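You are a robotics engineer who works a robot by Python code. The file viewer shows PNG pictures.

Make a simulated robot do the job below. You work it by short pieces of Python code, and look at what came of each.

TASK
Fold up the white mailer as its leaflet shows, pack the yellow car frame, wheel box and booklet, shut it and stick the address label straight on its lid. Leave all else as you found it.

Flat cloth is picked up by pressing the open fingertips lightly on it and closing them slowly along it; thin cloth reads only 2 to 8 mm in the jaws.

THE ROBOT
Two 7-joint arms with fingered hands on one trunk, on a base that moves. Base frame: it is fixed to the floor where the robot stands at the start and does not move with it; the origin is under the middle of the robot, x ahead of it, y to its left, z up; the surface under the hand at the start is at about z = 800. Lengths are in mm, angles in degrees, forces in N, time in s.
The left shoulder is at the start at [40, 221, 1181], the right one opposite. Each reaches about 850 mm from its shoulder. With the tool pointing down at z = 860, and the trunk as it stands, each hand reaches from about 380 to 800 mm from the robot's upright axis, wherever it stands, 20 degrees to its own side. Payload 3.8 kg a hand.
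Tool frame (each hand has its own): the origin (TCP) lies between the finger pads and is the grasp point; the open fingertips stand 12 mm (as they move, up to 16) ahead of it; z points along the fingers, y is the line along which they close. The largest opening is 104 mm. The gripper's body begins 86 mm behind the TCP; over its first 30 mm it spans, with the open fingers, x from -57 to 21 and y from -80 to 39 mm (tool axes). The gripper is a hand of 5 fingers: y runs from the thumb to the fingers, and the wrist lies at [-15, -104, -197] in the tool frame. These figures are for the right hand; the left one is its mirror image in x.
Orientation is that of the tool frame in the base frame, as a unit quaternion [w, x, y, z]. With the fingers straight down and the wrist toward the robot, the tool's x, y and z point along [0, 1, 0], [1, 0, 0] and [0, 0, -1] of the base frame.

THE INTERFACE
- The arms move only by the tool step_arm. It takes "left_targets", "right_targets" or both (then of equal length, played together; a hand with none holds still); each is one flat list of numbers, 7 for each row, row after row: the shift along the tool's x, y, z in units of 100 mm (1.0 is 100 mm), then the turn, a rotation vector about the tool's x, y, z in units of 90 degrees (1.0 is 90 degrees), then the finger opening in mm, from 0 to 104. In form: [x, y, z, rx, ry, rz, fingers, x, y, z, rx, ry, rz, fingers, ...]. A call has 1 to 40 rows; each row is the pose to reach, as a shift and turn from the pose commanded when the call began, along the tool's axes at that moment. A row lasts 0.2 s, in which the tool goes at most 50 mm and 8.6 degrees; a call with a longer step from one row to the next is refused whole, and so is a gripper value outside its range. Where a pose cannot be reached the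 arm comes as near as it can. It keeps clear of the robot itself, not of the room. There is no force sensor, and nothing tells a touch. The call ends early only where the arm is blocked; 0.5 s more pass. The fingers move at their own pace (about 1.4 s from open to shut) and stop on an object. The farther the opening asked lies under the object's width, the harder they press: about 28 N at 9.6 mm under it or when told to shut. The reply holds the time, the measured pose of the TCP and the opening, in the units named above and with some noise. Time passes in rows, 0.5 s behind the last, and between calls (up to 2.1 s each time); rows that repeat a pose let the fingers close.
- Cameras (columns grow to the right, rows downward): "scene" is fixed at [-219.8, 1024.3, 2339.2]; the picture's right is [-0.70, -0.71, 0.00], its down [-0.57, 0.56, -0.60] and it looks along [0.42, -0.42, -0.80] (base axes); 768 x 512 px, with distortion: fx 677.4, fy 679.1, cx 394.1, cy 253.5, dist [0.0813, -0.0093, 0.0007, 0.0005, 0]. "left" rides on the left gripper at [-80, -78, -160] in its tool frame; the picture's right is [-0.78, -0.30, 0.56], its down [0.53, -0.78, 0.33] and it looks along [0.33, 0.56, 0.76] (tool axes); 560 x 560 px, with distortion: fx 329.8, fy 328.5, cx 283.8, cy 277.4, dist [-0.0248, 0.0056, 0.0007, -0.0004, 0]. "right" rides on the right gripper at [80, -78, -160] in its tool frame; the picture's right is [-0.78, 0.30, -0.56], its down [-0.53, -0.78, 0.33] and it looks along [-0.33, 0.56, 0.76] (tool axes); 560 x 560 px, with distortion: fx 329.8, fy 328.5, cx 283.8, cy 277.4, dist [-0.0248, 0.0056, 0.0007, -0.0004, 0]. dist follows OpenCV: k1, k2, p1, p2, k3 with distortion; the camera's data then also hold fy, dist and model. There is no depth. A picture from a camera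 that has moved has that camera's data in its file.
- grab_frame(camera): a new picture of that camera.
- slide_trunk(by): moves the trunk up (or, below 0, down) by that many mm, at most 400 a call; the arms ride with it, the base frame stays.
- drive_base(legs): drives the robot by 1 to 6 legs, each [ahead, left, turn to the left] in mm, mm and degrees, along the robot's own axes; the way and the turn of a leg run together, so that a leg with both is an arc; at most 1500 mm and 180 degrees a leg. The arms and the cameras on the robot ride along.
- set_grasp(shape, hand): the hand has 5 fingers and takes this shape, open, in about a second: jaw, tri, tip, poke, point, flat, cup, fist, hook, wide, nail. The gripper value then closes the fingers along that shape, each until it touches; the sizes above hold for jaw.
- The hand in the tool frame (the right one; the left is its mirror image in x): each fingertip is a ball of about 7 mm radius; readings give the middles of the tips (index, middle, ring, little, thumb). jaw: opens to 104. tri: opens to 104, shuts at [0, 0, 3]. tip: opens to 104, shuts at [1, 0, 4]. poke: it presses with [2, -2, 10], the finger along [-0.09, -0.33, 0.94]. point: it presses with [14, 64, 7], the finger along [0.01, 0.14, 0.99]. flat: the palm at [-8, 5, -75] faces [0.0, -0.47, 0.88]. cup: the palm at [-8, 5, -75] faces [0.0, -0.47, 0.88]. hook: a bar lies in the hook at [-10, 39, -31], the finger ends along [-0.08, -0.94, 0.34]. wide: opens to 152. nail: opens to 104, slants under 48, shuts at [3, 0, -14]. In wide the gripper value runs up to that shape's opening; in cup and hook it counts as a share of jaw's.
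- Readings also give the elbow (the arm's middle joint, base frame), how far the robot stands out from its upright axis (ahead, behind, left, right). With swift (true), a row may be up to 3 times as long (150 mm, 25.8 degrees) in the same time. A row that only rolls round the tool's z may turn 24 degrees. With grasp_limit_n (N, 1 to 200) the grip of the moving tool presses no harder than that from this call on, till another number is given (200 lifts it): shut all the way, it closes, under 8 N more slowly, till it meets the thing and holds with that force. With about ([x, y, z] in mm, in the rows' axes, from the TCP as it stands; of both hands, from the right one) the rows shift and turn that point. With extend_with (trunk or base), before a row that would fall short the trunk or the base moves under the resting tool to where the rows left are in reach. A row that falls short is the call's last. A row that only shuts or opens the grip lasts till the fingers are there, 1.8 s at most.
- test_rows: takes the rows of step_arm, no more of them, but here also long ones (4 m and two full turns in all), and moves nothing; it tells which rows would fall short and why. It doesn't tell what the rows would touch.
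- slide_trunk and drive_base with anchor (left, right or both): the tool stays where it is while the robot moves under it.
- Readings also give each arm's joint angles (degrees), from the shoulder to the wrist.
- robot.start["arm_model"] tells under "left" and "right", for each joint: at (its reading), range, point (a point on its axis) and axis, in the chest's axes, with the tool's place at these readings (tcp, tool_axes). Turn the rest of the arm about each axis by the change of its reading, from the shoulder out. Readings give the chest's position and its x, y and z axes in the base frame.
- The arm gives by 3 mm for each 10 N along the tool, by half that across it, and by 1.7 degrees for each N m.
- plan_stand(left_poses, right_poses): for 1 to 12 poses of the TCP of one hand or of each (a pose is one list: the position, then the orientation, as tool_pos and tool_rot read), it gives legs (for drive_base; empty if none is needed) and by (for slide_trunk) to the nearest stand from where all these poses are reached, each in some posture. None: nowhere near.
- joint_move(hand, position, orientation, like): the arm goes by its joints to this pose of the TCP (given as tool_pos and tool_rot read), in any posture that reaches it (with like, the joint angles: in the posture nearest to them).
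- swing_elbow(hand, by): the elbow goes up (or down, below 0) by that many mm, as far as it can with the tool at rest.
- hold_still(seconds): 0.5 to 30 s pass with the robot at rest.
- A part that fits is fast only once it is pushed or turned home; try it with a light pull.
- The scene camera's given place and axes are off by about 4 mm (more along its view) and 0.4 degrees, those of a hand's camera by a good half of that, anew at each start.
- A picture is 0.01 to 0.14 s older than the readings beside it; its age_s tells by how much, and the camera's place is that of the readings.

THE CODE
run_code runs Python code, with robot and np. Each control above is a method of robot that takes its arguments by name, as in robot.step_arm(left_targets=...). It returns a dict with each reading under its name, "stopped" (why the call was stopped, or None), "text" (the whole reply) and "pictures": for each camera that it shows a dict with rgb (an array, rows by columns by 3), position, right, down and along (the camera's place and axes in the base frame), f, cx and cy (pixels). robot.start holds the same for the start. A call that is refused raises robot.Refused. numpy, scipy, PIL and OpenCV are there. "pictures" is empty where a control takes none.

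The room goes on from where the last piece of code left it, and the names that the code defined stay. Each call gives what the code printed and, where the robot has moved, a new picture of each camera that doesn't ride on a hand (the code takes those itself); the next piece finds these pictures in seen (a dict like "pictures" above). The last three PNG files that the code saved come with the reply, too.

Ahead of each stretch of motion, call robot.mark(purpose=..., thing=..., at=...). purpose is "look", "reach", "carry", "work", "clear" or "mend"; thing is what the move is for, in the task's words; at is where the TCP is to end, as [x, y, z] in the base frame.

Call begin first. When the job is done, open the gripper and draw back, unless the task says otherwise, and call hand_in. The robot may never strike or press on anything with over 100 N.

Request:
begin()

```text
The code runs in /workdir/runs/start0.
time: 0.0
left_tool_pos: [393.4, 257.5, 1018.0]
left_tool_rot: [-0.001, 0.707, 0.707, 0.0]
left_opening: 103.4
left_shape: jaw
left_fingertips: [[-5.2, 58.2, 3.3], [10.7, 58.8, 4.5], [27.8, 60.4, -0.5], [42.7, 57.2, -19.2], [-0.7, -59.2, 2.2]]
left_joint angles: [19.3, 31.1, 7.0, 143.1, 34.9, -114.9, 22.7]
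left_elbow: [124.9, 372.5, 946.5]
right_tool_pos: [478.4, -100.0, 1044.4]
right_tool_rot: [0.0, 0.707, 0.707, 0.0]
right_opening: 103.9
right_shape: jaw
right_fingertips: [[6.6, 58.7, 3.9], [-10.6, 59.4, 3.9], [-27.8, 59.6, 0.2], [-42.8, 57.2, -17.9], [0.2, -58.7, 1.9]]
right_joint angles: [52.5, 22.3, -32.6, 121.7, 26.5, -115.2, 43.5]
right_elbow: [259.0, -315.8, 1007.6]
trunk travel left (down, up): [-257.0, 199.0]
robot x, y, heading: [-1.7, -0.8, -0.2]
stands out: [555.0, 318.0, 448.0, 384.0]
chest position: [0.4, -0.3, 1185.3]
chest axes: [[0.9944, 0.0, -0.1057], [0.0, 1.0, 0.0], [0.1057, 0.0, 0.9944]]
at 0 s; pictures: scene
```

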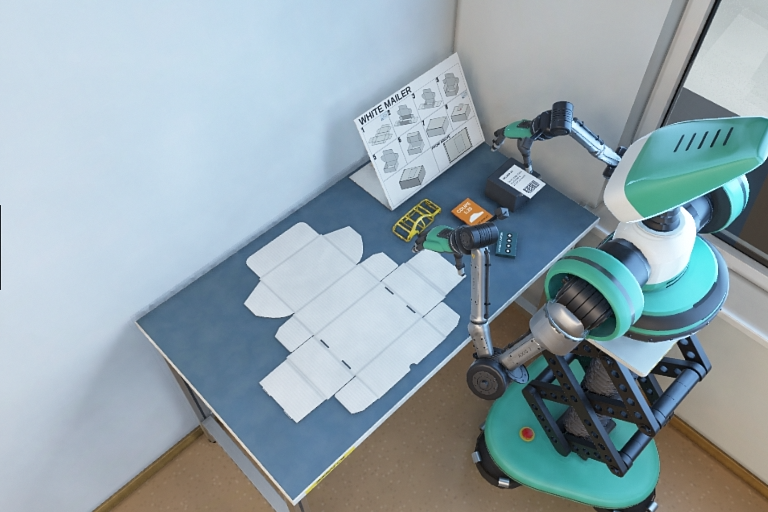

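```python
from PIL import Image
import cv2, os, json
print(robot.start.keys())
print(robot.start['arm_model'])
def save(p,name,scale=1,crop=None):
    im=Image.fromarray(np.asarray(p['rgb']).astype(np.uint8))
    if crop: im=im.crop(crop)
    if scale!=1: im=im.resize((int(im.width*scale),int(im.height*scale)),Image.LANCZOS)
    im.save(name)
r=robot.grab_frame(camera='left'); print(r.keys(), r['text'])
L=r['pictures']['left']; print({k:v for k,v in L.items() if k!='rgb'})
R=robot.grab_frame(camera='right')['pictures']['right']
S=robot.start['pictures']['scene']; print({k:v for k,v in S.items() if k!='rgb'})
save(L,'l.png',1.6); save(R,'r.png',1.6); save(S,'s.png',5,(340,40,560,270))
```

```text
dict_keys(['stopped', 'text', 'time', 'left_tool_pos', 'left_tool_rot', 'left_opening', 'left_shape', 'left_fingertips', 'left_joint angles', 'left_elbow', 'right_tool_pos', 'right_tool_rot', 'right_opening', 'right_shape', 'right_fingertips', 'right_joint angles', 'right_elbow', 'trunk travel left (down, up)', 'robot x, y, heading', 'stands out', 'chest position', 'chest axes', 'pictures', 'arm_model'])
{'left': {'at': [19.32, 31.12, 7.02, 143.09, 34.89, -114.92, 22.73], 'range': [[-66.0, 170.0], [-23.0, 147.0], [-147.0, 147.0], [2.0, 144.0], [-164.0, 164.0], [-115.0, 115.0], [-172.0, 172.0]], 'point': [[39.7, 152.0, 0.2], [39.7, 221.1, 0.2], [64.6, 266.3, -70.5], [149.6, 375.1, -224.2], [210.2, 350.0, -137.1], [282.3, 271.8, 58.9], [319.9, 271.8, 18.8]], 'axis': [[0.0, -1.0, 0.0], [0.9436, 0.0, 0.331], [-0.2833, -0.5169, 0.8078], [0.285, -0.8496, -0.4437], [-0.3234, 0.3505, -0.8789], [-0.2823, -0.9223, -0.2639], [-0.6828, -0.0001, 0.7306]], 'slides': [False, False, False, False, False, False, False], 'tcp': [407.0, 256.8, -126.2], 'tool_axes': [[0.0, 1.0, 0.0], [0.9944, 0.0, 0.1057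], [0.1057, 0.0, -0.9944]]}, 'right': {'at': [52.46, 22.3, -32.58, 121.69, 26.47, -115.17, 43.52], 'range': [[-66.0, 170.0], [-23.0, 147.0], [-147.0, 147.0], [2.0, 144.0], [-164.0, 164.0], [-115.0, 115.0], [-172.0, 172.0]], 'point': [[39.7, -152.1, 0.2], [39.7, -221.1, 0.2], [104.0, -254.4, -49.1], [274.0, -317.2, -148.3], [322.8, -253.6, -74.4], [365.0, -114.6, 94.9], [402.5, -114.6, 54.7]], 'axis': [[0.0, -1.0, 0.0], [-0.6092, 0.0, -0.7931], [0.7337, -0.3794, -0.5636], [0.0744, -0.7797, 0.6217], [0.1891, 0.6232, 0.7589], [0.5031, -0.7252, 0.4701], [0.6828, 0.0, -0.7306]], 'slides': [False, False, False, False, False, False, False], 'tcp': [489.7, -99.6, -90.2], 'tool_axes': [[0.0001, 1.0, 0.0001], [0.9944, -0.0001, 0.1056], [0.1056, 0.0001, -0.9944]]}}
dict_keys(['stopped', 'text', 'taken', 'pictures']) taken
{'position': array([ 314.7,  175.6, 1175.8]), 'right': array([-0.2963, -0.7765, -0.556 ]), 'down': array([-0.7776,  0.5342, -0.3316]), 'along': array([ 0.5545,  0.3341, -0.7622]), 'f': 329.8, 'cx': 283.8, 'cy': 277.4, 'fy': 328.5, 'dist': array([-0.0248,  0.0056,  0.0007, -0.0004,  0.    ]), 'model': 'radial', 'age_s': 0.027}
{'position': array([-219.8, 1024.3, 2339.2]), 'right': array([-0.7019, -0.7122,  0.    ]), 'down': array([-0.5718,  0.5635, -0.5962]), 'along': array([ 0.4247, -0.4185, -0.8028]), 'f': 677.4, 'cx': 394.1, 'cy': 253.5, 'fy': 679.1, 'dist': array([ 0.0813, -0.0093,  0.0007,  0.0005,  0.    ]), 'model': 'radial', 'age_s': 0.019}
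at 0 s; pictures: l.png, r.png, s.png
```

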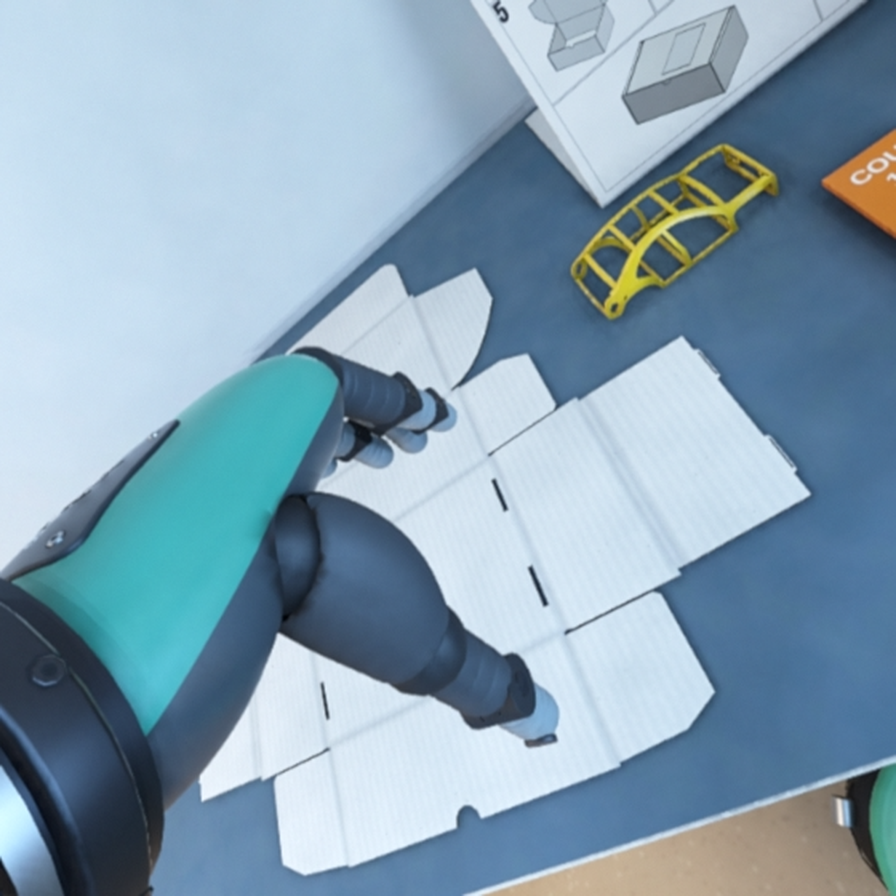

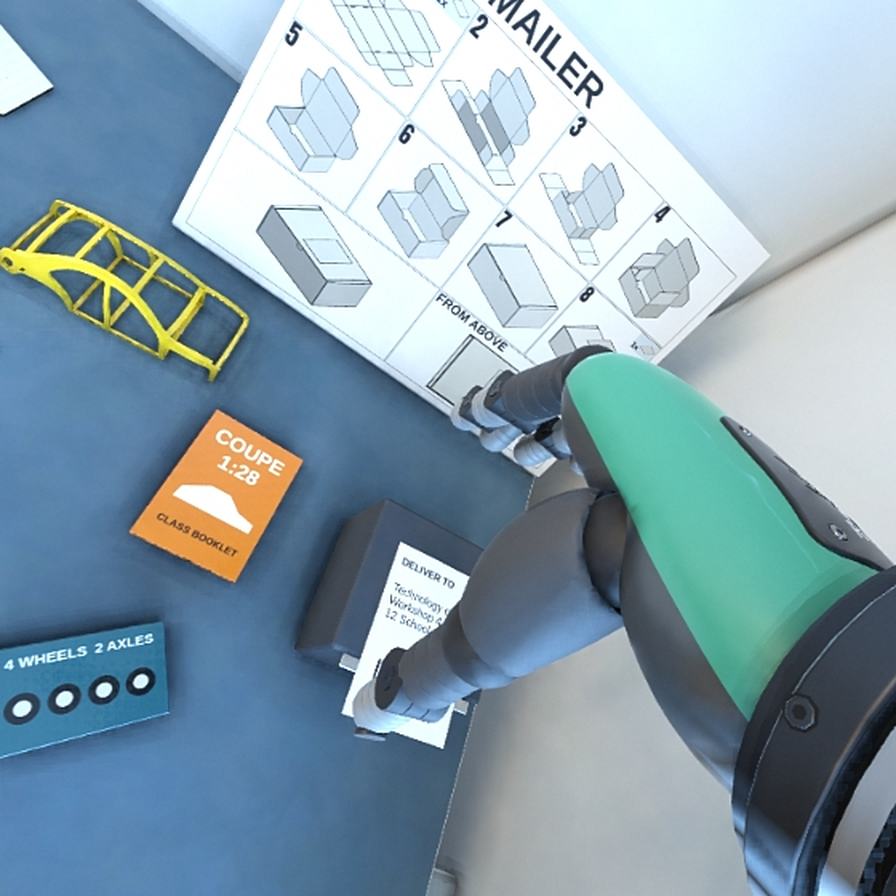

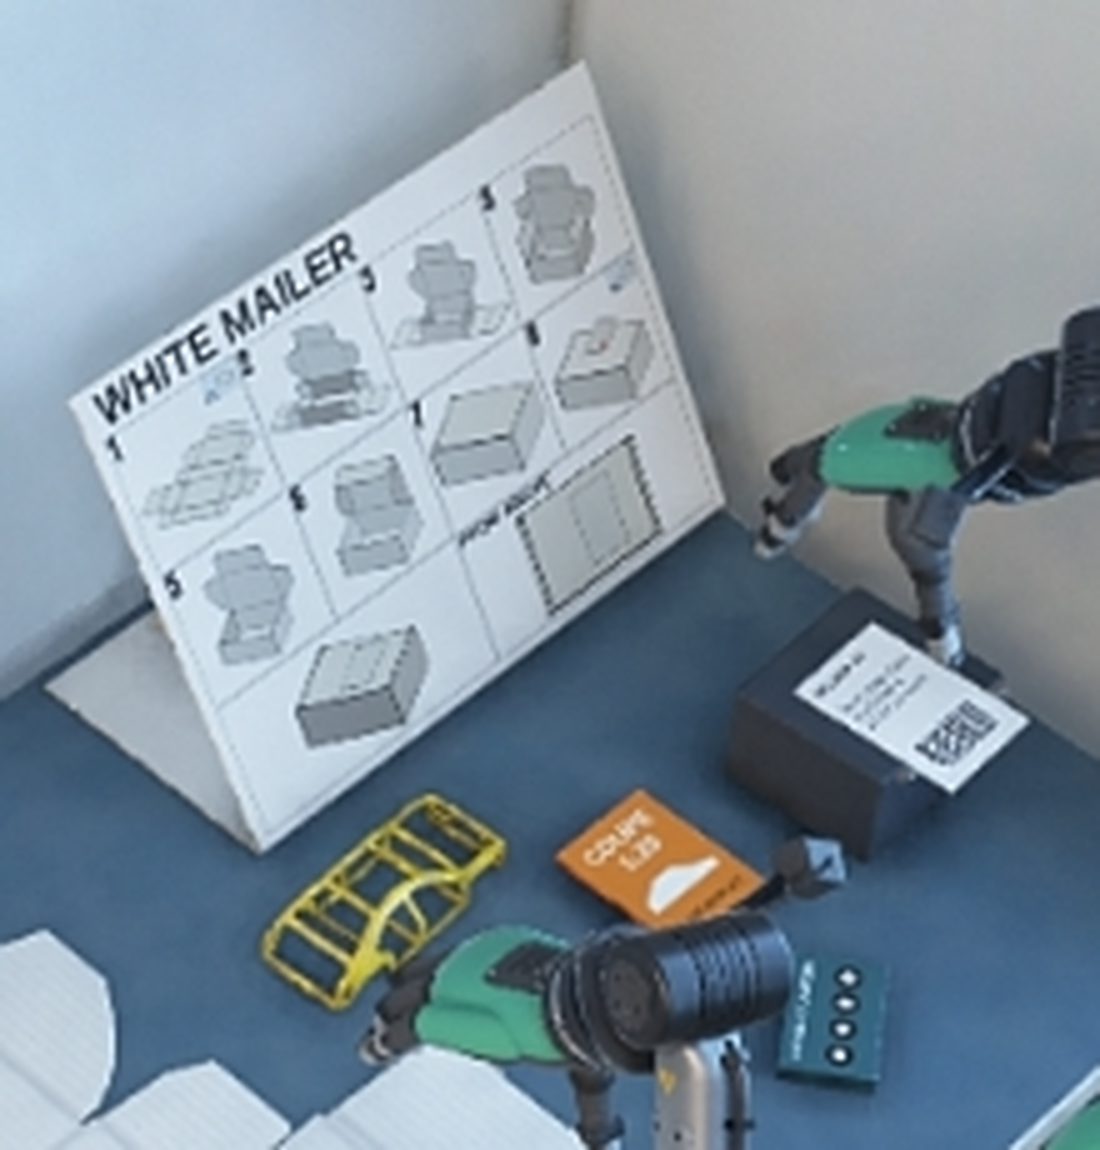

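```python
def K(p): return np.array([[p['f'],0,p['cx']],[0,p.get('fy',p['f']),p['cy']],[0,0,1.]])
def Rc(p): return np.array([p['right'],p['down'],p['along']],float)
def proj(p,X):
    X=np.asarray(X,float).reshape(-1,3)
    Y=(X-p['position'])@Rc(p).T
    x=Y[:,0]/Y[:,2]; y=Y[:,1]/Y[:,2]; k1,k2,p1,p2,k3=p['dist']; r2=x*x+y*y
    g=1+k1*r2+k2*r2**2+k3*r2**3
    xd=x*g+2*p1*x*y+p2*(r2+2*x*x); yd=y*g+p1*(r2+2*y*y)+2*p2*x*y
    uv=np.stack([xd*p['f']+p['cx'],yd*p['fy']+p['cy']],1)
    uv[(Y[:,2]<=0)|(r2>3)]=-1e4
    return uv
def ray(p,uv):
    u=cv2.undistortPoints(np.asarray(uv,float).reshape(-1,1,2),K(p),np.asarray(p['dist'],float)).reshape(-1,2)
    d=np.c_[u,np.ones(len(u))]@Rc(p)
    return d/np.linalg.norm(d,axis=1)[:,None]
def onz(p,uv,z):
    d=ray(p,uv); t=(z-p['position'][2])/d[:,2]
    return p['position']+d*t[:,None]
def tri(obs):
    A=np.zeros((3,3));b=np.zeros(3)
    for p,uv in obs:
        d=ray(p,uv)[0];M=np.eye(3)-np.outer(d,d);A+=M;b+=M@p['position']
    X=np.linalg.solve(A,b)
    return X,[round(float(np.linalg.norm(np.cross(X-p['position'],ray(p,uv)[0]))),1) for p,uv in obs]
def ortho(p,z,x0,x1,y0,y1,s=2,grid=50,name=None):
    # up = +x, left=+y
    xs=x1-np.arange(int((x1-x0)*s))/s; ys=y1-np.arange(int((y1-y0)*s))/s
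    XX,YY=np.meshgrid(xs,ys,indexing='ij')
    uv=proj(p,np.c_[XX.ravel(),YY.ravel(),np.full(XX.size,z)]).reshape(*XX.shape,2).astype(np.float32)
    im=cv2.remap(np.asarray(p['rgb']).astype(np.uint8),uv[...,0],uv[...,1],cv2.INTER_CUBIC)
    im=np.ascontiguousarray(im)
    if grid:
        for x in range(int(np.ceil(x0/grid))*grid,int(x1)+1,grid):
            r=int((x1-x)*s); cv2.putText(im,str(x),(2,r+4),0,0.4,(255,0,0),1)
            for y in range(int(np.ceil(y0/grid))*grid,int(y1)+1,grid):
                c=int((y1-y)*s); cv2.drawMarker(im,(c,r),(255,0,0),0,6,1)
        for y in range(int(np.ceil(y0/grid))*grid,int(y1)+1,grid):
            cv2.putText(im,str(y),(int((y1-y)*s)-12,12),0,0.4,(255,0,0),1)
    if name: Image.fromarray(im).save(name)
    return im
def avg(cam,n=8):
    ps=[robot.grab_frame(camera=cam)['pictures'][cam] for i in range(n)]
    p=dict(ps[0]); p['rgb']=np.mean([q['rgb'] for q in ps],0).round().astype(np.uint8)
    for k in ['position','right','down','along']: p[k]=np.mean([q[k] for q in ps],0)
    return p
S0=avg('scene');L0=avg('left');R0=avg('right')
ortho(S0,800,200,900,-350,800,1.2,name='o1.png')
ortho(L0,800,200,900,-100,700,1.5,name='o2.png')
src=np.float32([[172/1.6,222/1.6],[533/1.6,477/1.6],[770/1.6,257/1.6],[345/1.6,-150/1.6]])
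M=cv2.getPerspectiveTransform(src,np.float32([[20,900],[1300,900],[1300,20],[20,20]]))
Image.fromarray(cv2.warpPerspective(R0['rgb'],M,(1400,950),flags=cv2.INTER_CUBIC)).save('o3.png')
```

```text
at 0 s; pictures: o1.png, o2.png, o3.png
```

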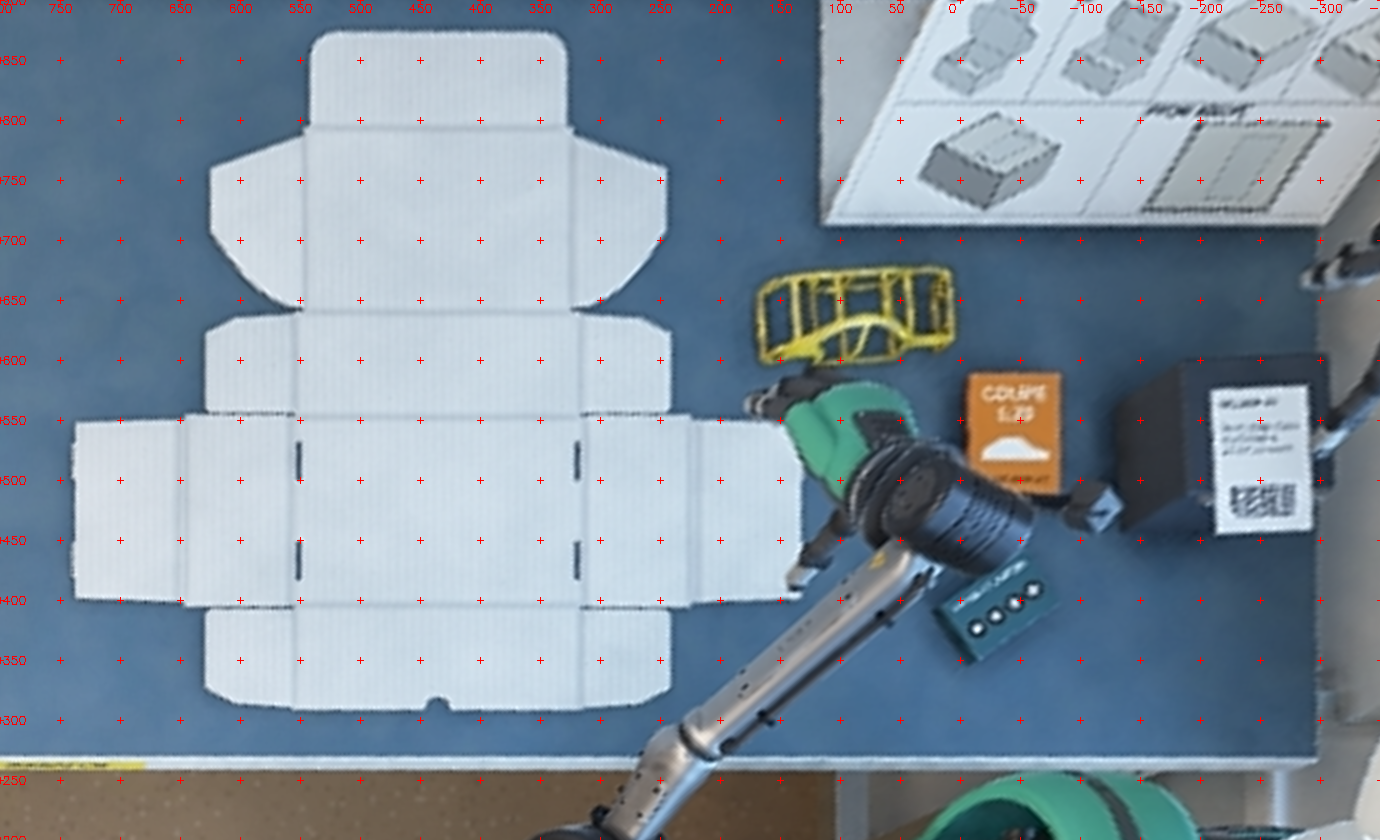

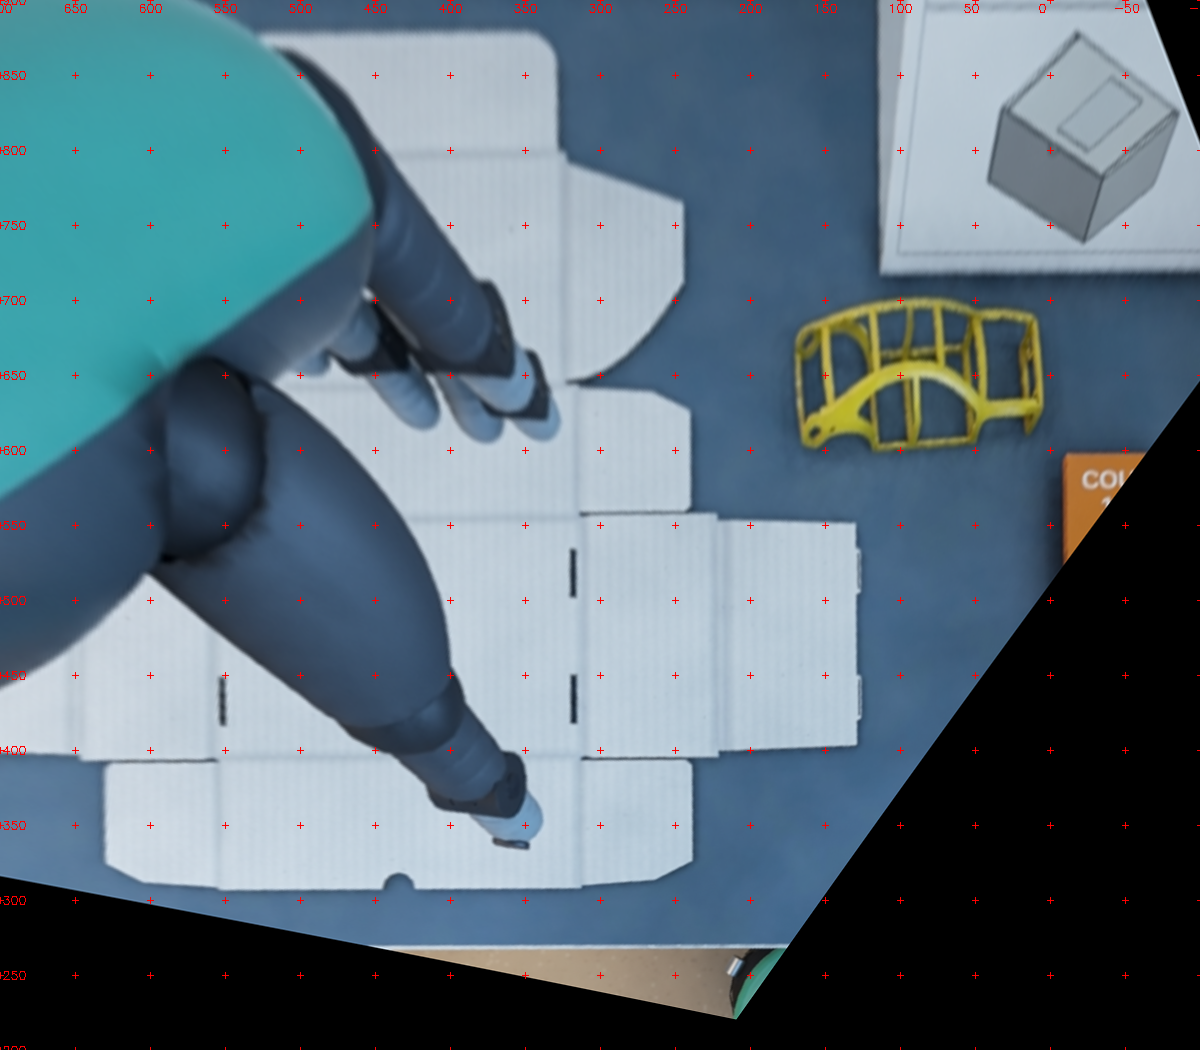

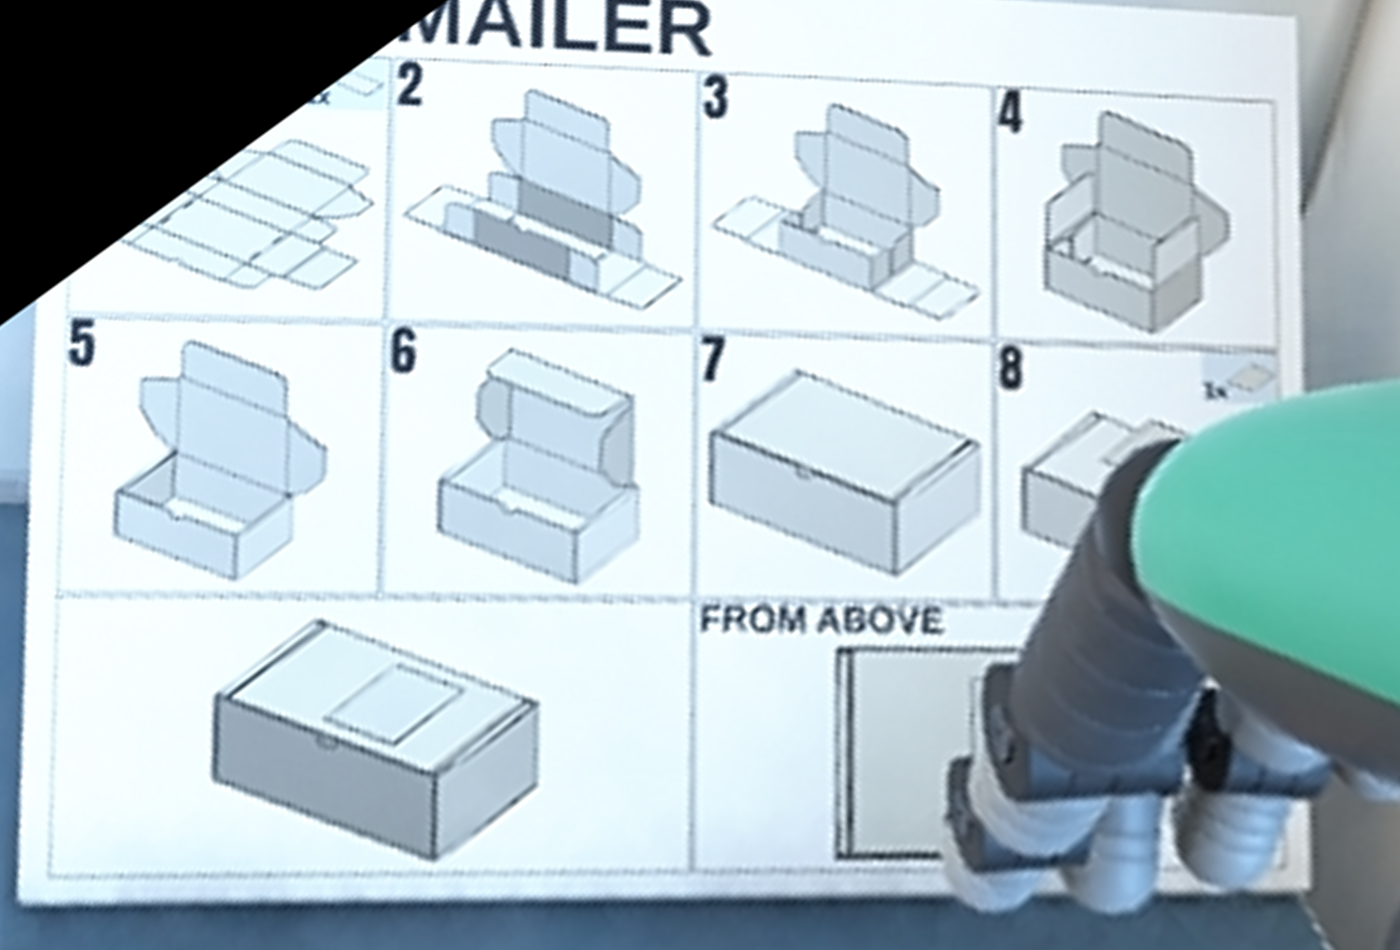

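```python
save(L0,'a.png',6,(260,380,400,500))
save(L0,'b.png',5,(300,190,530,400))
ortho(S0,800,200,1050,-400,950,1,name='c.png')
print(robot.plan_stand(left_poses=[[475,520,810,0,.707,.707,0]],right_poses=[[330,400,830,0,.707,.707,0]])['text'])
```

```text
legs: [[0.0, 150.0, 0.0]]
by: -100.0
at 0 s; pictures: scene, a.png, b.png, c.png
```

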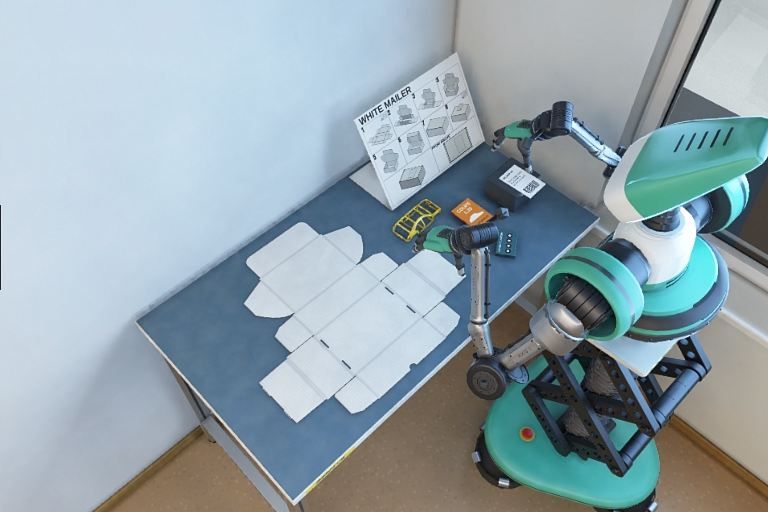

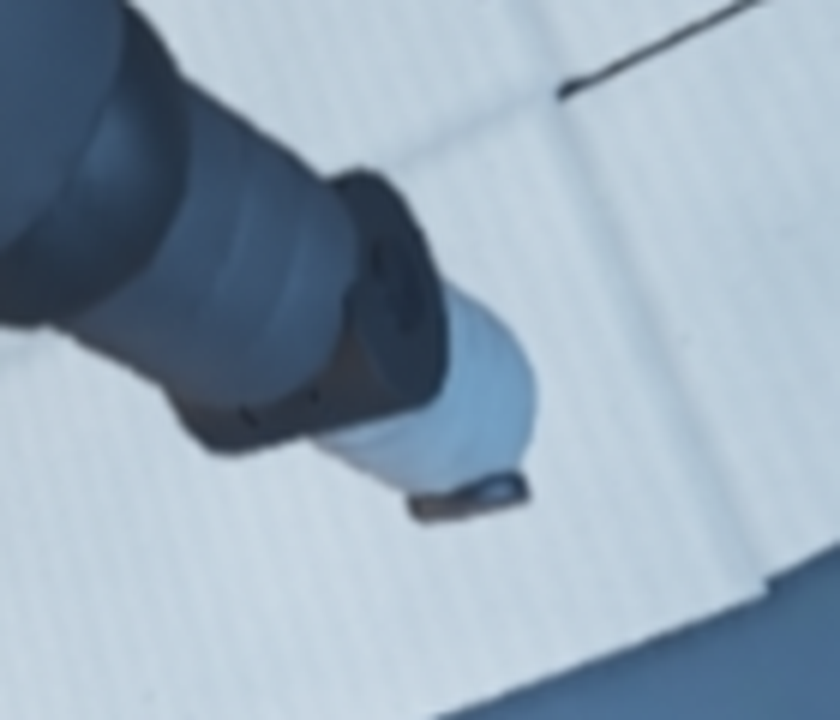

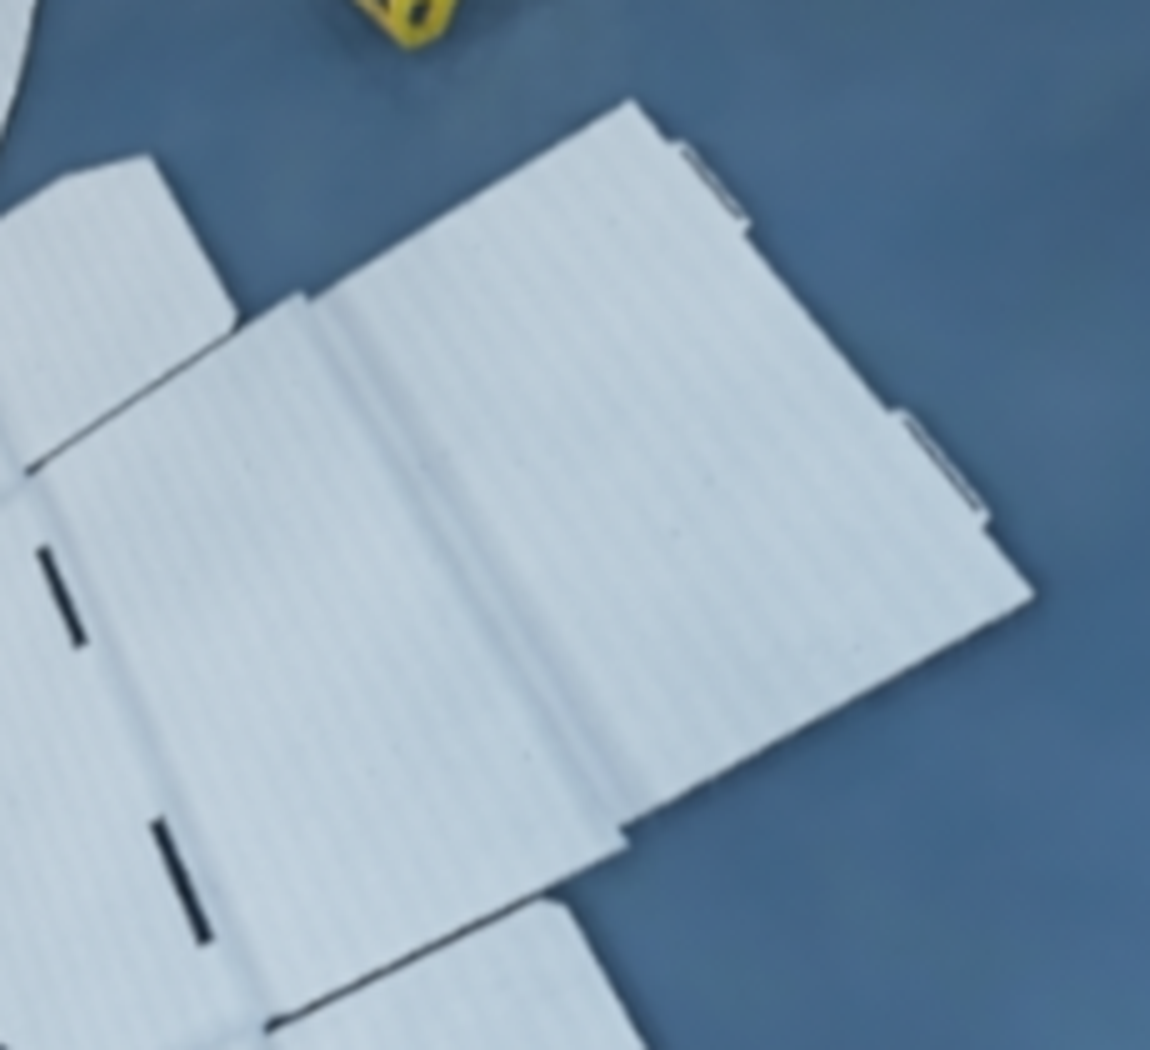

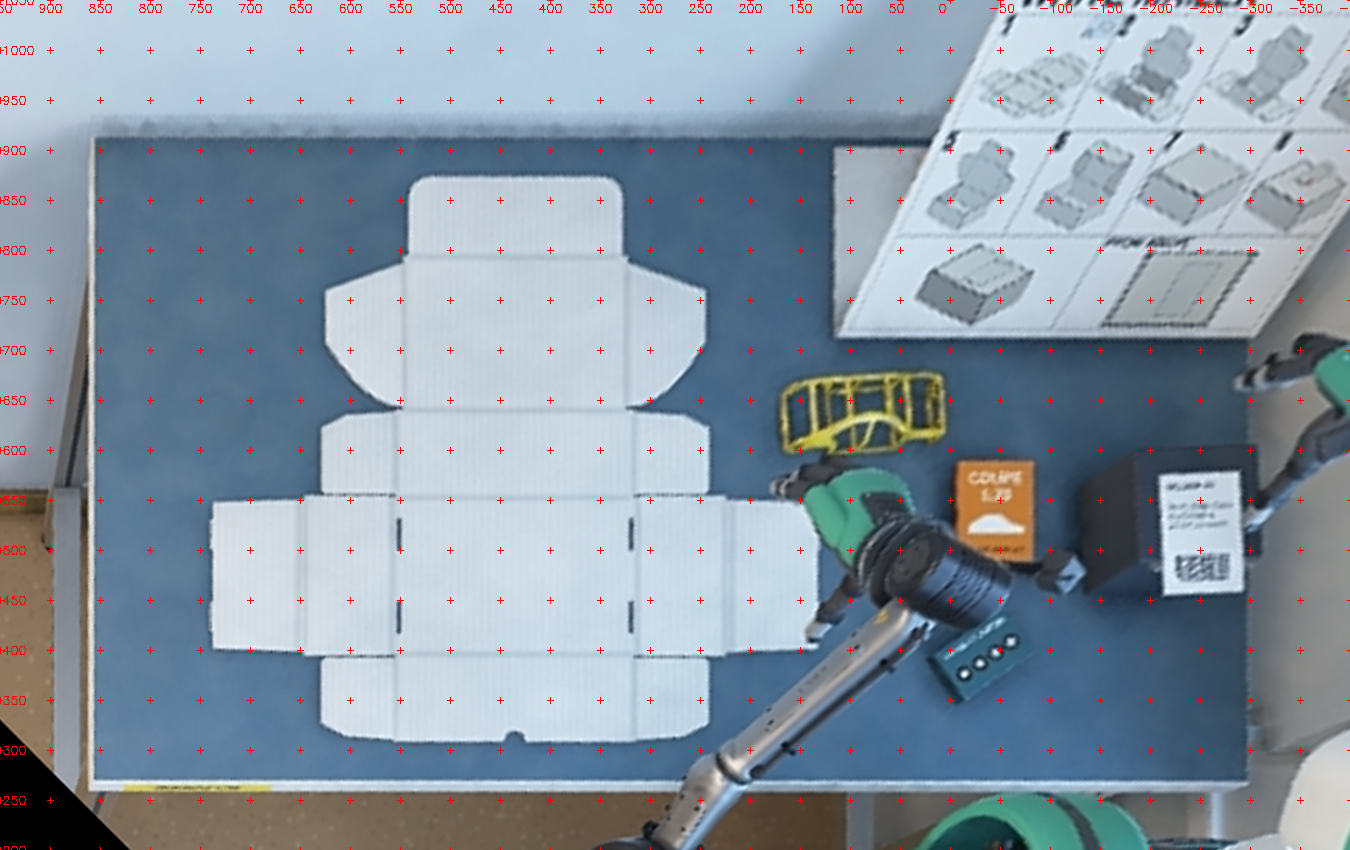

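```python
from scipy.spatial.transform import Rotation as Ro, Slerp
from scipy.optimize import least_squares
np.set_printoptions(precision=1,suppress=True,linewidth=160)
def q2R(q): return Ro.from_quat([q[1],q[2],q[3],q[0]]).as_matrix()
def R2q(R):
    q=Ro.from_matrix(R).as_quat(); return [float(q[3]),float(q[0]),float(q[1]),float(q[2])]
st=robot.start
Rl=q2R(st['left_tool_rot']);pl=np.array(st['left_tool_pos'])
for f in st['left_fingertips']: print(f,proj(L0,pl+Rl@np.array(f)))
def tool_onx(p,uv,pos,R,x):
    d=ray(p,uv)[0]@R; o=(p['position']-pos)@R
    return o+d*(x-o[0])/d[0]
for uv in [(260+470/6-.5,380+498/6-.5),(260+475/6-.5,380+512/6-.5),(260+465/6-.5,380+483/6-.5),(260+458/6-.5,380+390/6-.5),(260+310/6,380+330/6)]:
    print(uv,tool_onx(L0,uv,pl,Rl,-0.7))
Rr=q2R(st['right_tool_rot']);pr=np.array(st['right_tool_pos'])
im=cv2.resize(R0['rgb'],None,fx=6,fy=6,interpolation=cv2.INTER_CUBIC)
for f in st['right_fingertips']:
    X=pr+Rr@np.array(f);uv=proj(R0,X)[0]; rad=7*330/np.dot(X-R0['position'],R0['along'])
    cv2.circle(im,tuple(((uv+.5)*6).astype(int)),int(rad*6),(255,0,0),1)
Image.fromarray(im[1200:2900,1200:2400]).save('a.png')
AM=st['arm_model']
def fk_chest(h,q):
    m=AM[h]; T=np.eye(4); pts=[]
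    for i in range(7):
        a=np.array(m['axis'][i]);a=a/np.linalg.norm(a);p=np.array(m['point'][i])
        pts.append(T[:3,:3]@p+T[:3,3])
        R=cv2.Rodrigues(a*np.radians(q[i]-m['at'][i]))[0]
        Ti=np.eye(4);Ti[:3,:3]=R;Ti[:3,3]=p-R@p;T=T@Ti
    return T[:3,:3]@np.array(m['tcp'])+T[:3,3], T[:3,:3]@np.array(m['tool_axes']).T, np.array(pts)
C=np.array(st['chest axes']).T; c0=np.array(st['chest position'])
for h in ['left','right']:
    p,R,pts=fk_chest(h,AM[h]['at']); print(C@p+c0); print(pts@C.T+c0)
    print('in tool',(pts[4:]-p)@R)
    p,R,pts=fk_chest(h,[0]*7); print('zero',p,R,pts)
```

```text
[-5.2, 58.2, 3.3] [[268.4 259.8]]
[10.7, 58.8, 4.5] [[251.9 272.3]]
[27.8, 60.4, -0.5] [[228.9 281.1]]
[42.7, 57.2, -19.2] [[195.1 287.5]]
[-0.7, -59.2, 2.2] [[325.  443.5]]
(337.8333333333333, 462.5) [ -0.7 -68.4   8.6]
(338.6666666666667, 464.8333333333333) [ -0.7 -69.5   8.6]
(337.0, 460.0) [ -0.7 -67.3   8.7]
(335.8333333333333, 444.5) [ -0.7 -60.3  13.5]
(311.6666666666667, 435.0) [ -0.7 -54.8  -8. ]
[ 391.8  256.5 1016.8]
[[  39.9  151.7 1181.3]
 [  39.9  220.8 1181.3]
 [  57.2  266.  1108.4]
 [ 125.5  374.8  946.5]
 [ 194.9  349.7 1026.7]
 [ 287.3  271.5 1214. ]
 [ 320.5  271.5 1170.2]]
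in tool [[  93.2 -196.9  -10. ]
 [  15.  -104.4 -197.2]
 [  15.   -71.3 -153.4]]
zero [   4.6  206.2 -840.1] [[ 0.   0.8 -0.6]
 [ 1.  -0.   0. ]
 [ 0.  -0.6 -0.8]] [[  39.7  152.     0.2]
 [  39.7  221.1    0.2]
 [  39.8  221.1  -87.3]
 [  69.4  221.1 -291.8]
 [  39.9  221.1 -396.8]
 [  39.9  221.1 -619.8]
 [  40.   221.2 -674.7]]
[ 477.8  -99.9 1043.8]
[[  39.9 -152.4 1181.3]
 [  39.9 -221.4 1181.3]
 [  98.6 -254.7 1125.5]
 [ 257.2 -317.5 1008.9]
 [ 313.5 -253.9 1077.2]
 [ 373.4 -114.9 1241.1]
 [ 406.4 -114.9 1197.1]]
in tool [[-154.  -164.3  -33.4]
 [ -15.  -104.5 -197.2]
 [ -15.   -71.4 -153.3]]
zero [   4.7 -206.  -840.3] [[ 0.   0.8 -0.6]
 [ 1.  -0.   0. ]
 [-0.  -0.6 -0.8]] [[  39.7 -152.1    0.2]
 [  39.7 -221.1    0.2]
 [  39.8 -221.2  -87.4]
 [  69.4 -221.1 -291.9]
 [  39.9 -221.1 -396.8]
 [  39.9 -221.1 -619.9]
 [  39.9 -221.  -674.9]]
at 0 s; pictures: a.png
```

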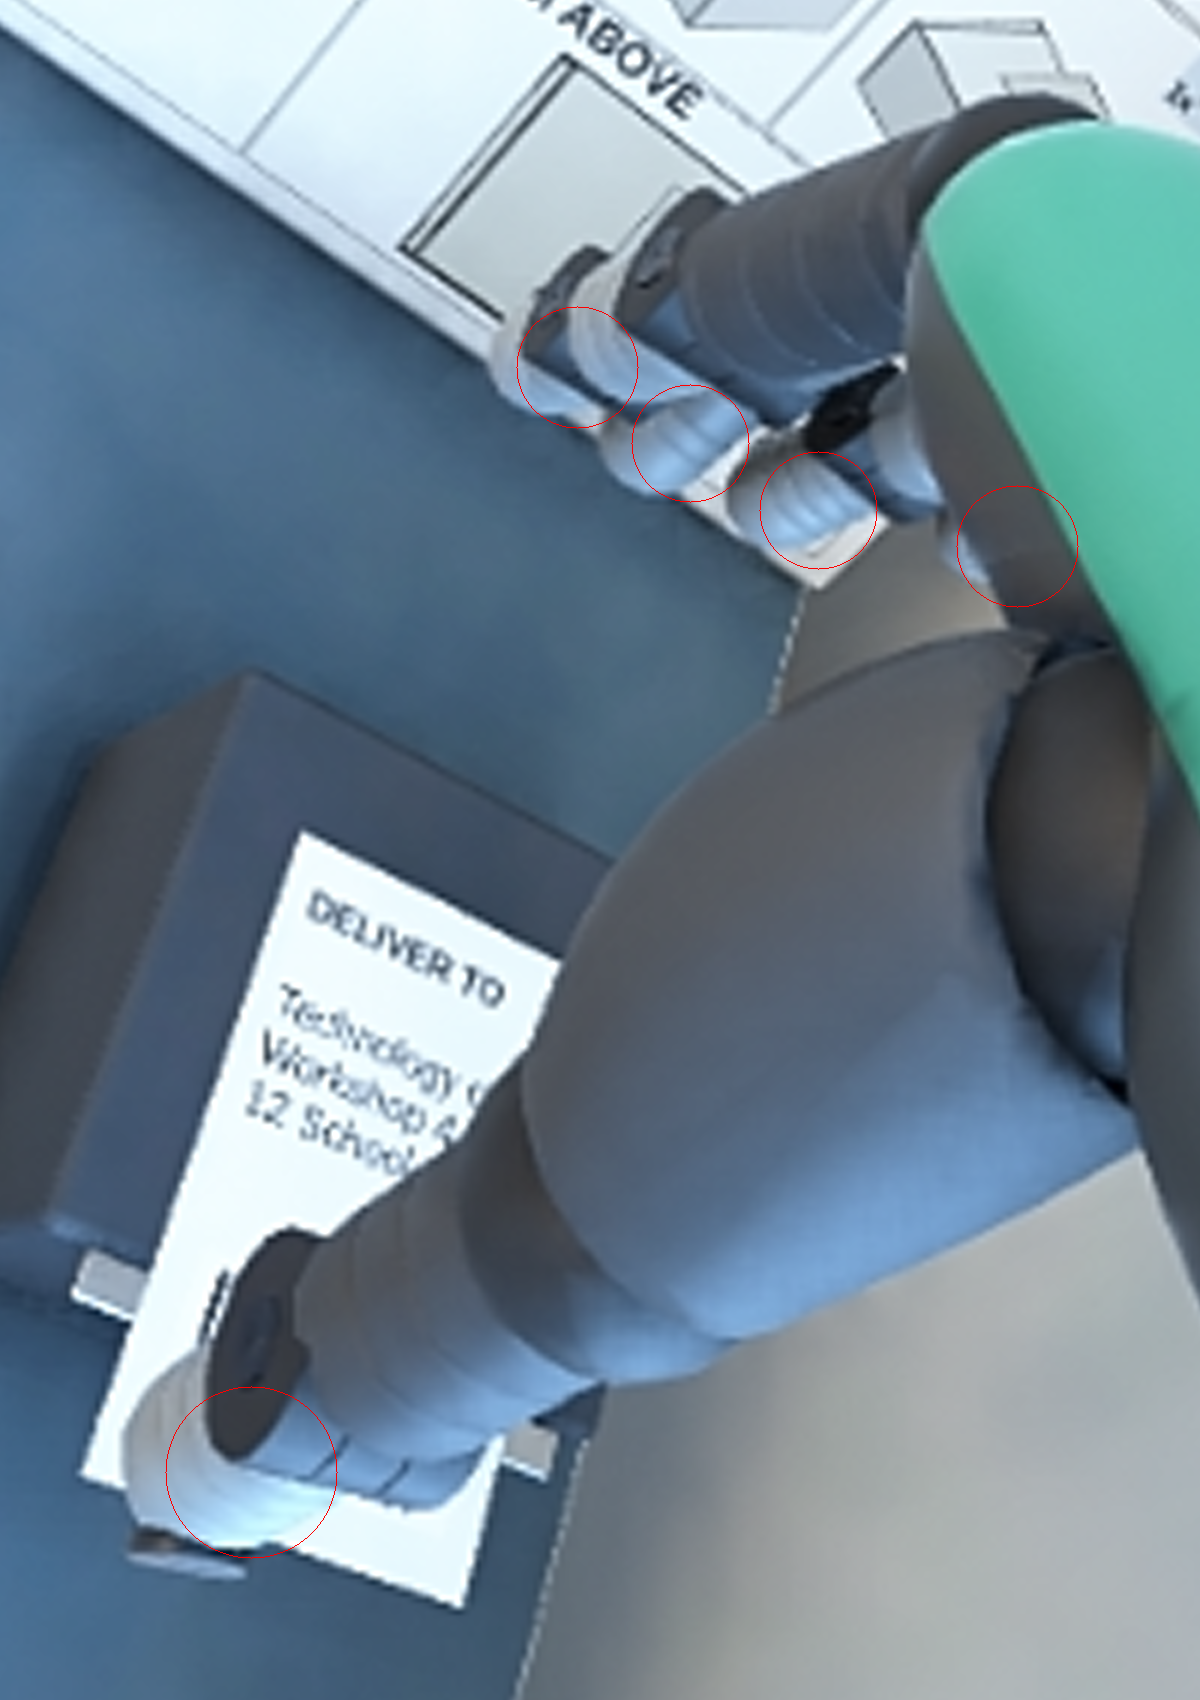

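```python
def unit(v): v=np.asarray(v,float); return v/np.linalg.norm(v)
def rot(ax,deg): return Ro.from_rotvec(unit(ax)*np.radians(deg)).as_matrix()
R_DOWN=np.array([[0,1,0],[1,0,0],[0,0,-1.]]).T
def ori(yaw=0,tilt=0,roll=0):
    # yaw: heading of tool y about base z ; tilt: fingers swing forward (thumb low); roll: lean about the heading axis (+ : fingers point to the left)
    return rot([0,0,1],yaw)@rot([1,0,0],roll)@rot([0,1,0],-tilt)@R_DOWN
_A={h:(np.array([unit(a) for a in AM[h]['axis']]),np.array(AM[h]['point']),np.array(AM[h]['at']),np.array(AM[h]['range'])) for h in AM}
def fkJ(h,q):
    ax,pt,at,rg=_A[h]; R=np.eye(3);t=np.zeros(3);A=np.zeros((7,3));P=np.zeros((7,3))
    for i in range(7):
        A[i]=R@ax[i];P[i]=R@pt[i]+t
        Ri=cv2.Rodrigues(ax[i]*np.radians(q[i]-at[i]))[0]
        t=t+R@(pt[i]-Ri@pt[i]);R=R@Ri
    p=R@np.array(AM[h]['tcp'])+t
    return p,R@np.array(AM[h]['tool_axes']).T,A,P
def ik(h,p,R,q0,cp,cR,iters=60):
    rg=_A[h][3]; pc=cR.T@(np.asarray(p)-cp);Rc_=cR.T@R;q=np.array(q0,float); mid=rg.mean(1);half=(rg[:,1]-rg[:,0])/2
    for k in range(iters):
        pp,RR,A,P=fkJ(h,q)
        e=np.r_[(pc-pp)/200,cv2.Rodrigues(Rc_@RR.T)[0].ravel()]
        J=np.r_[np.cross(A,pp-P).T/200,A.T]
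        Ji=J.T@np.linalg.inv(J@J.T+1e-3*np.eye(6))
        m=np.minimum(q-rg[:,0],rg[:,1]-q); g=-np.sign(q-mid)*np.exp(-m/20)*0.25
        dq=Ji@e+((np.eye(7)-Ji@J)@g if k<iters-8 else 0)
        dq*=min(1,0.35/max(1e-9,np.abs(dq).max()))
        q=np.clip(q+np.degrees(dq),rg[:,0],rg[:,1])
    pp,RR,A,P=fkJ(h,q)
    err=np.linalg.norm(pc-pp)+np.degrees(np.linalg.norm(cv2.Rodrigues(Rc_@RR.T)[0]))*3
    return q,err,np.minimum(q-rg[:,0],rg[:,1]-q).min(),P@cR.T+cp
def chest(bx,by,dz=0): return np.array([bx,by,1185.3+dz]),C
seeds=[[20,30,0,110,20,-70,20],[0,60,0,90,0,-30,0],[30,50,-40,90,60,-60,0],[-20,30,20,100,-30,20,0]]
def best(h,p,R,ch):
    out=[ik(h,p,R,s,*ch) for s in seeds]
    out.sort(key=lambda o:(o[1]>2)*(1000+o[1])-o[2]); return out[0]
NAIL=np.array([0,-68.5,11.])
def at(pt,R,off): return np.asarray(pt,float)-R@np.asarray(off,float)
cands={
'L front scoop':('left',at([305,470,800],ori(0,55),NAIL),ori(0,55)),
'L front over':('left',at([450,470,860],ori(0,55),NAIL),ori(0,55)),
'R hold side':('right',[505,380,812],ori(80,0)),
'R hold 45':('right',[505,380,812],ori(50,10)),
'R hold front':('right',[460,440,812],ori(10,0)),
'L back scoop':('left',at([610,632,800],ori(-60,55),NAIL),ori(-60,55)),
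'L back scoop90':('left',at([610,632,800],ori(-85,50),NAIL),ori(-85,50)),
'L back push':('left',at([520,540,870],ori(-90,55),NAIL),ori(-90,55)),
'L side scoop':('left',at([394,635,800],ori(0,55),NAIL),ori(0,55)),
'R side scoop':('right',at([394,235,800],ori(0,55),NAIL),ori(0,55)),
}
for stand in [(-100,434,0),(-50,434,-80),(-50,520,-80),(0,520,0)]:
    print(stand)
    for k,(h,p,R) in cands.items():
        q,e,m,P=best(h,p,R,chest(*stand)); print('  %-16s'%k,'err %.1f margin %.0f'%(e,m),q.round(),'elbow',P[3].round(),'wrist',P[5].round())
```

```text
(-100, 434, 0)
  L front scoop    err 0.0 margin 28 [ -0.  25. -52. 116. -81. -56.  89.] elbow [-73. 756. 906.] wrist [114. 485. 890.]
  L front over     err 0.0 margin 40 [ 25.  21. -50. 104. -57. -53.  79.] elbow [ 48. 736. 921.] wrist [259. 485. 950.]
  R hold side      err 0.0 margin 40 [ 69.  17. -65.  48.  93. -63. -63.] elbow [ 200.  152. 1061.] wrist [ 502.  274. 1009.]
  R hold 45        err 0.0 margin 53 [ 57.  30. -62.  75.  71. -41. -20.] elbow [ 153.   88. 1024.] wrist [428. 265. 988.]
  R hold front     err 0.0 margin 43 [ 58.  20. -69.  86.  25. -69.  54.] elbow [ 169.  139. 1014.] wrist [ 360.  407. 1009.]
  L back scoop     err 61.1 margin 25 [  56.   17.  -18.   27.  124.  -68. -106.] elbow [ 173.  729. 1019.] wrist [480. 779. 913.]
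  L back scoop90   err 124.3 margin 20 [  65.   19.  -34.   22.  124.  -90. -103.] elbow [ 193.  735. 1057.] wrist [504. 788. 963.]
  L back push      err 20.8 margin 22 [  64.   11.  -20.   24.  115.  -93. -100.] elbow [ 198.  703. 1051.] wrist [516. 729. 969.]
  L side scoop     err 0.0 margin 26 [-13.   3.  -3. 113. -56.  -4.  58.] elbow [-126.  669.  896.] wrist [203. 650. 890.]
  R side scoop     err 0.0 margin 26 [-13.   3.  -3. 113. -57.  -4.  58.] elbow [-126.  200.  895.] wrist [203. 220. 890.]
(-50, 434, -80)
  L front scoop    err 0.0 margin 10 [ -4.  28. -56. 134. -78. -63.  74.] elbow [-41. 770. 833.] wrist [114. 485. 890.]
  L front over     err 0.0 margin 22 [ 20.  20. -46. 122. -50. -59.  61.] elbow [ 78. 734. 833.] wrist [259. 485. 950.]
  R hold side      err 0.0 margin 48 [ 69.  31. -65.  77.  90. -67. -45.] elbow [232.  86. 994.] wrist [ 502.  274. 1009.]
  R hold 45        err 0.0 margin 47 [ 55.  39. -56.  97.  64. -51.  -5.] elbow [184.  47. 956.] wrist [428. 265. 988.]
  R hold front     err 0.0 margin 35 [ 68.  27. -74. 104.  33. -80.  63.] elbow [233. 105. 978.] wrist [ 360.  407. 1009.]
  L back scoop     err 0.0 margin 42 [ 51.  21. -11.  44. 115. -67. -93.] elbow [204. 753. 927.] wrist [527. 805. 890.]
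  L back scoop90   err 52.4 margin 25 [ 70.  25. -50.  27. -39.  87.  81.] elbow [243. 758. 996.] wrist [562. 801. 927.]
  L back push      err 0.0 margin 41 [ 64.  34. -54.  59. -28.  74.  89.] elbow [214. 800. 979.] wrist [535. 731. 960.]
  L side scoop     err 0.0 margin 10 [-21.  16.  -6. 134. -41. -20.  51.] elbow [-111.  733.  837.] wrist [203. 650. 890.]
  R side scoop     err 0.0 margin 10 [-16.  37. -15. 134. -56. -35.  79.] elbow [-74.  43. 870.] wrist [203. 220. 890.]
(-50, 520, -80)
  L front scoop    err 0.0 margin 22 [ -18.   -1.  -52.  122.   83.   45. -110.] elbow [-115.  714.  828.] wrist [114. 485. 890.]
  L front over     err 0.0 margin 33 [ 33.  11. -60. 111. -53. -70.  67.] elbow [134. 772. 848.] wrist [259. 485. 950.]
  R hold side      err 0.0 margin 44 [ 67.  40. -60.  78.  95. -71. -53.] elbow [206. 130. 997.] wrist [ 502.  274. 1009.]
  R hold 45        err 0.0 margin 47 [ 52.  50. -51.  97.  76. -50. -17.] elbow [150.  91. 970.] wrist [428. 265. 988.]
  R hold front     err 0.0 margin 32 [ 60.  41. -66. 112.  35. -76.  55.] elbow [190. 127. 973.] wrist [ 360.  407. 1009.]
  L back scoop     err 0.0 margin 51 [ 63.  32. -64.  53. -12.  45.  72.] elbow [215. 874. 968.] wrist [527. 805. 890.]
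  L back scoop90   err 34.0 margin 20 [ 68.  11. -22.  22. 112. -87. -98.] elbow [257. 786. 989.] wrist [577. 810. 917.]
  L back push      err 0.0 margin 51 [ 66.  28. -60.  61. -28.  63.  88.] elbow [230. 855. 978.] wrist [535. 731. 960.]
  L side scoop     err 0.0 margin 13 [ -9.  23. -28. 131. -61. -39.  68.] elbow [-58. 843. 830.] wrist [203. 650. 890.]
  R side scoop     err 0.0 margin 13 [-26.  28.   7. 131. -36. -14.  62.] elbow [-120.  160.  867.] wrist [203. 220. 890.]
(0, 520, 0)
  L front scoop    err 0.0 margin 32 [-18.   9. -57. 112.  73.  56. -91.] elbow [-65. 761. 908.] wrist [114. 485. 890.]
  L front over     err 0.0 margin 35 [ 18.  12. -62. 109. -69. -65.  76.] elbow [114. 777. 900.] wrist [259. 485. 950.]
  R hold side      err 0.0 margin 52 [ 53.  44. -58.  86.  90. -63. -54.] elbow [ 216.  113. 1039.] wrist [ 502.  274. 1009.]
  R hold 45        err 0.0 margin 42 [ 40.  54. -52. 102.  70. -39. -17.] elbow [ 161.   78. 1031.] wrist [428. 265. 988.]
  R hold front     err 0.0 margin 28 [ 41.  41. -61. 116.  20. -73.  55.] elbow [187. 127. 995.] wrist [ 360.  407. 1009.]
  L back scoop     err 0.0 margin 56 [ 50.  33. -59.  58. -11.  45.  62.] elbow [ 229.  881. 1006.] wrist [527. 805. 890.]
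  L back scoop90   err 19.8 margin 25 [ 63.  19. -60.  27. -30.  79.  71.] elbow [ 286.  813. 1039.] wrist [591. 812. 915.]
  L back push      err 0.0 margin 55 [ 55.  32. -61.  70. -26.  60.  80.] elbow [ 245.  875. 1021.] wrist [535. 731. 960.]
  L side scoop     err 0.0 margin 20 [-13.  34. -39. 124. -83. -48.  95.] elbow [-21. 888. 934.] wrist [203. 650. 890.]
  R side scoop     err 0.0 margin 20 [-34.  11.  10. 124.   2.   7.  13.] elbow [-122.  236.  944.] wrist [203. 220. 890.]
at 0 s; pictures: none, as the robot has not moved
```

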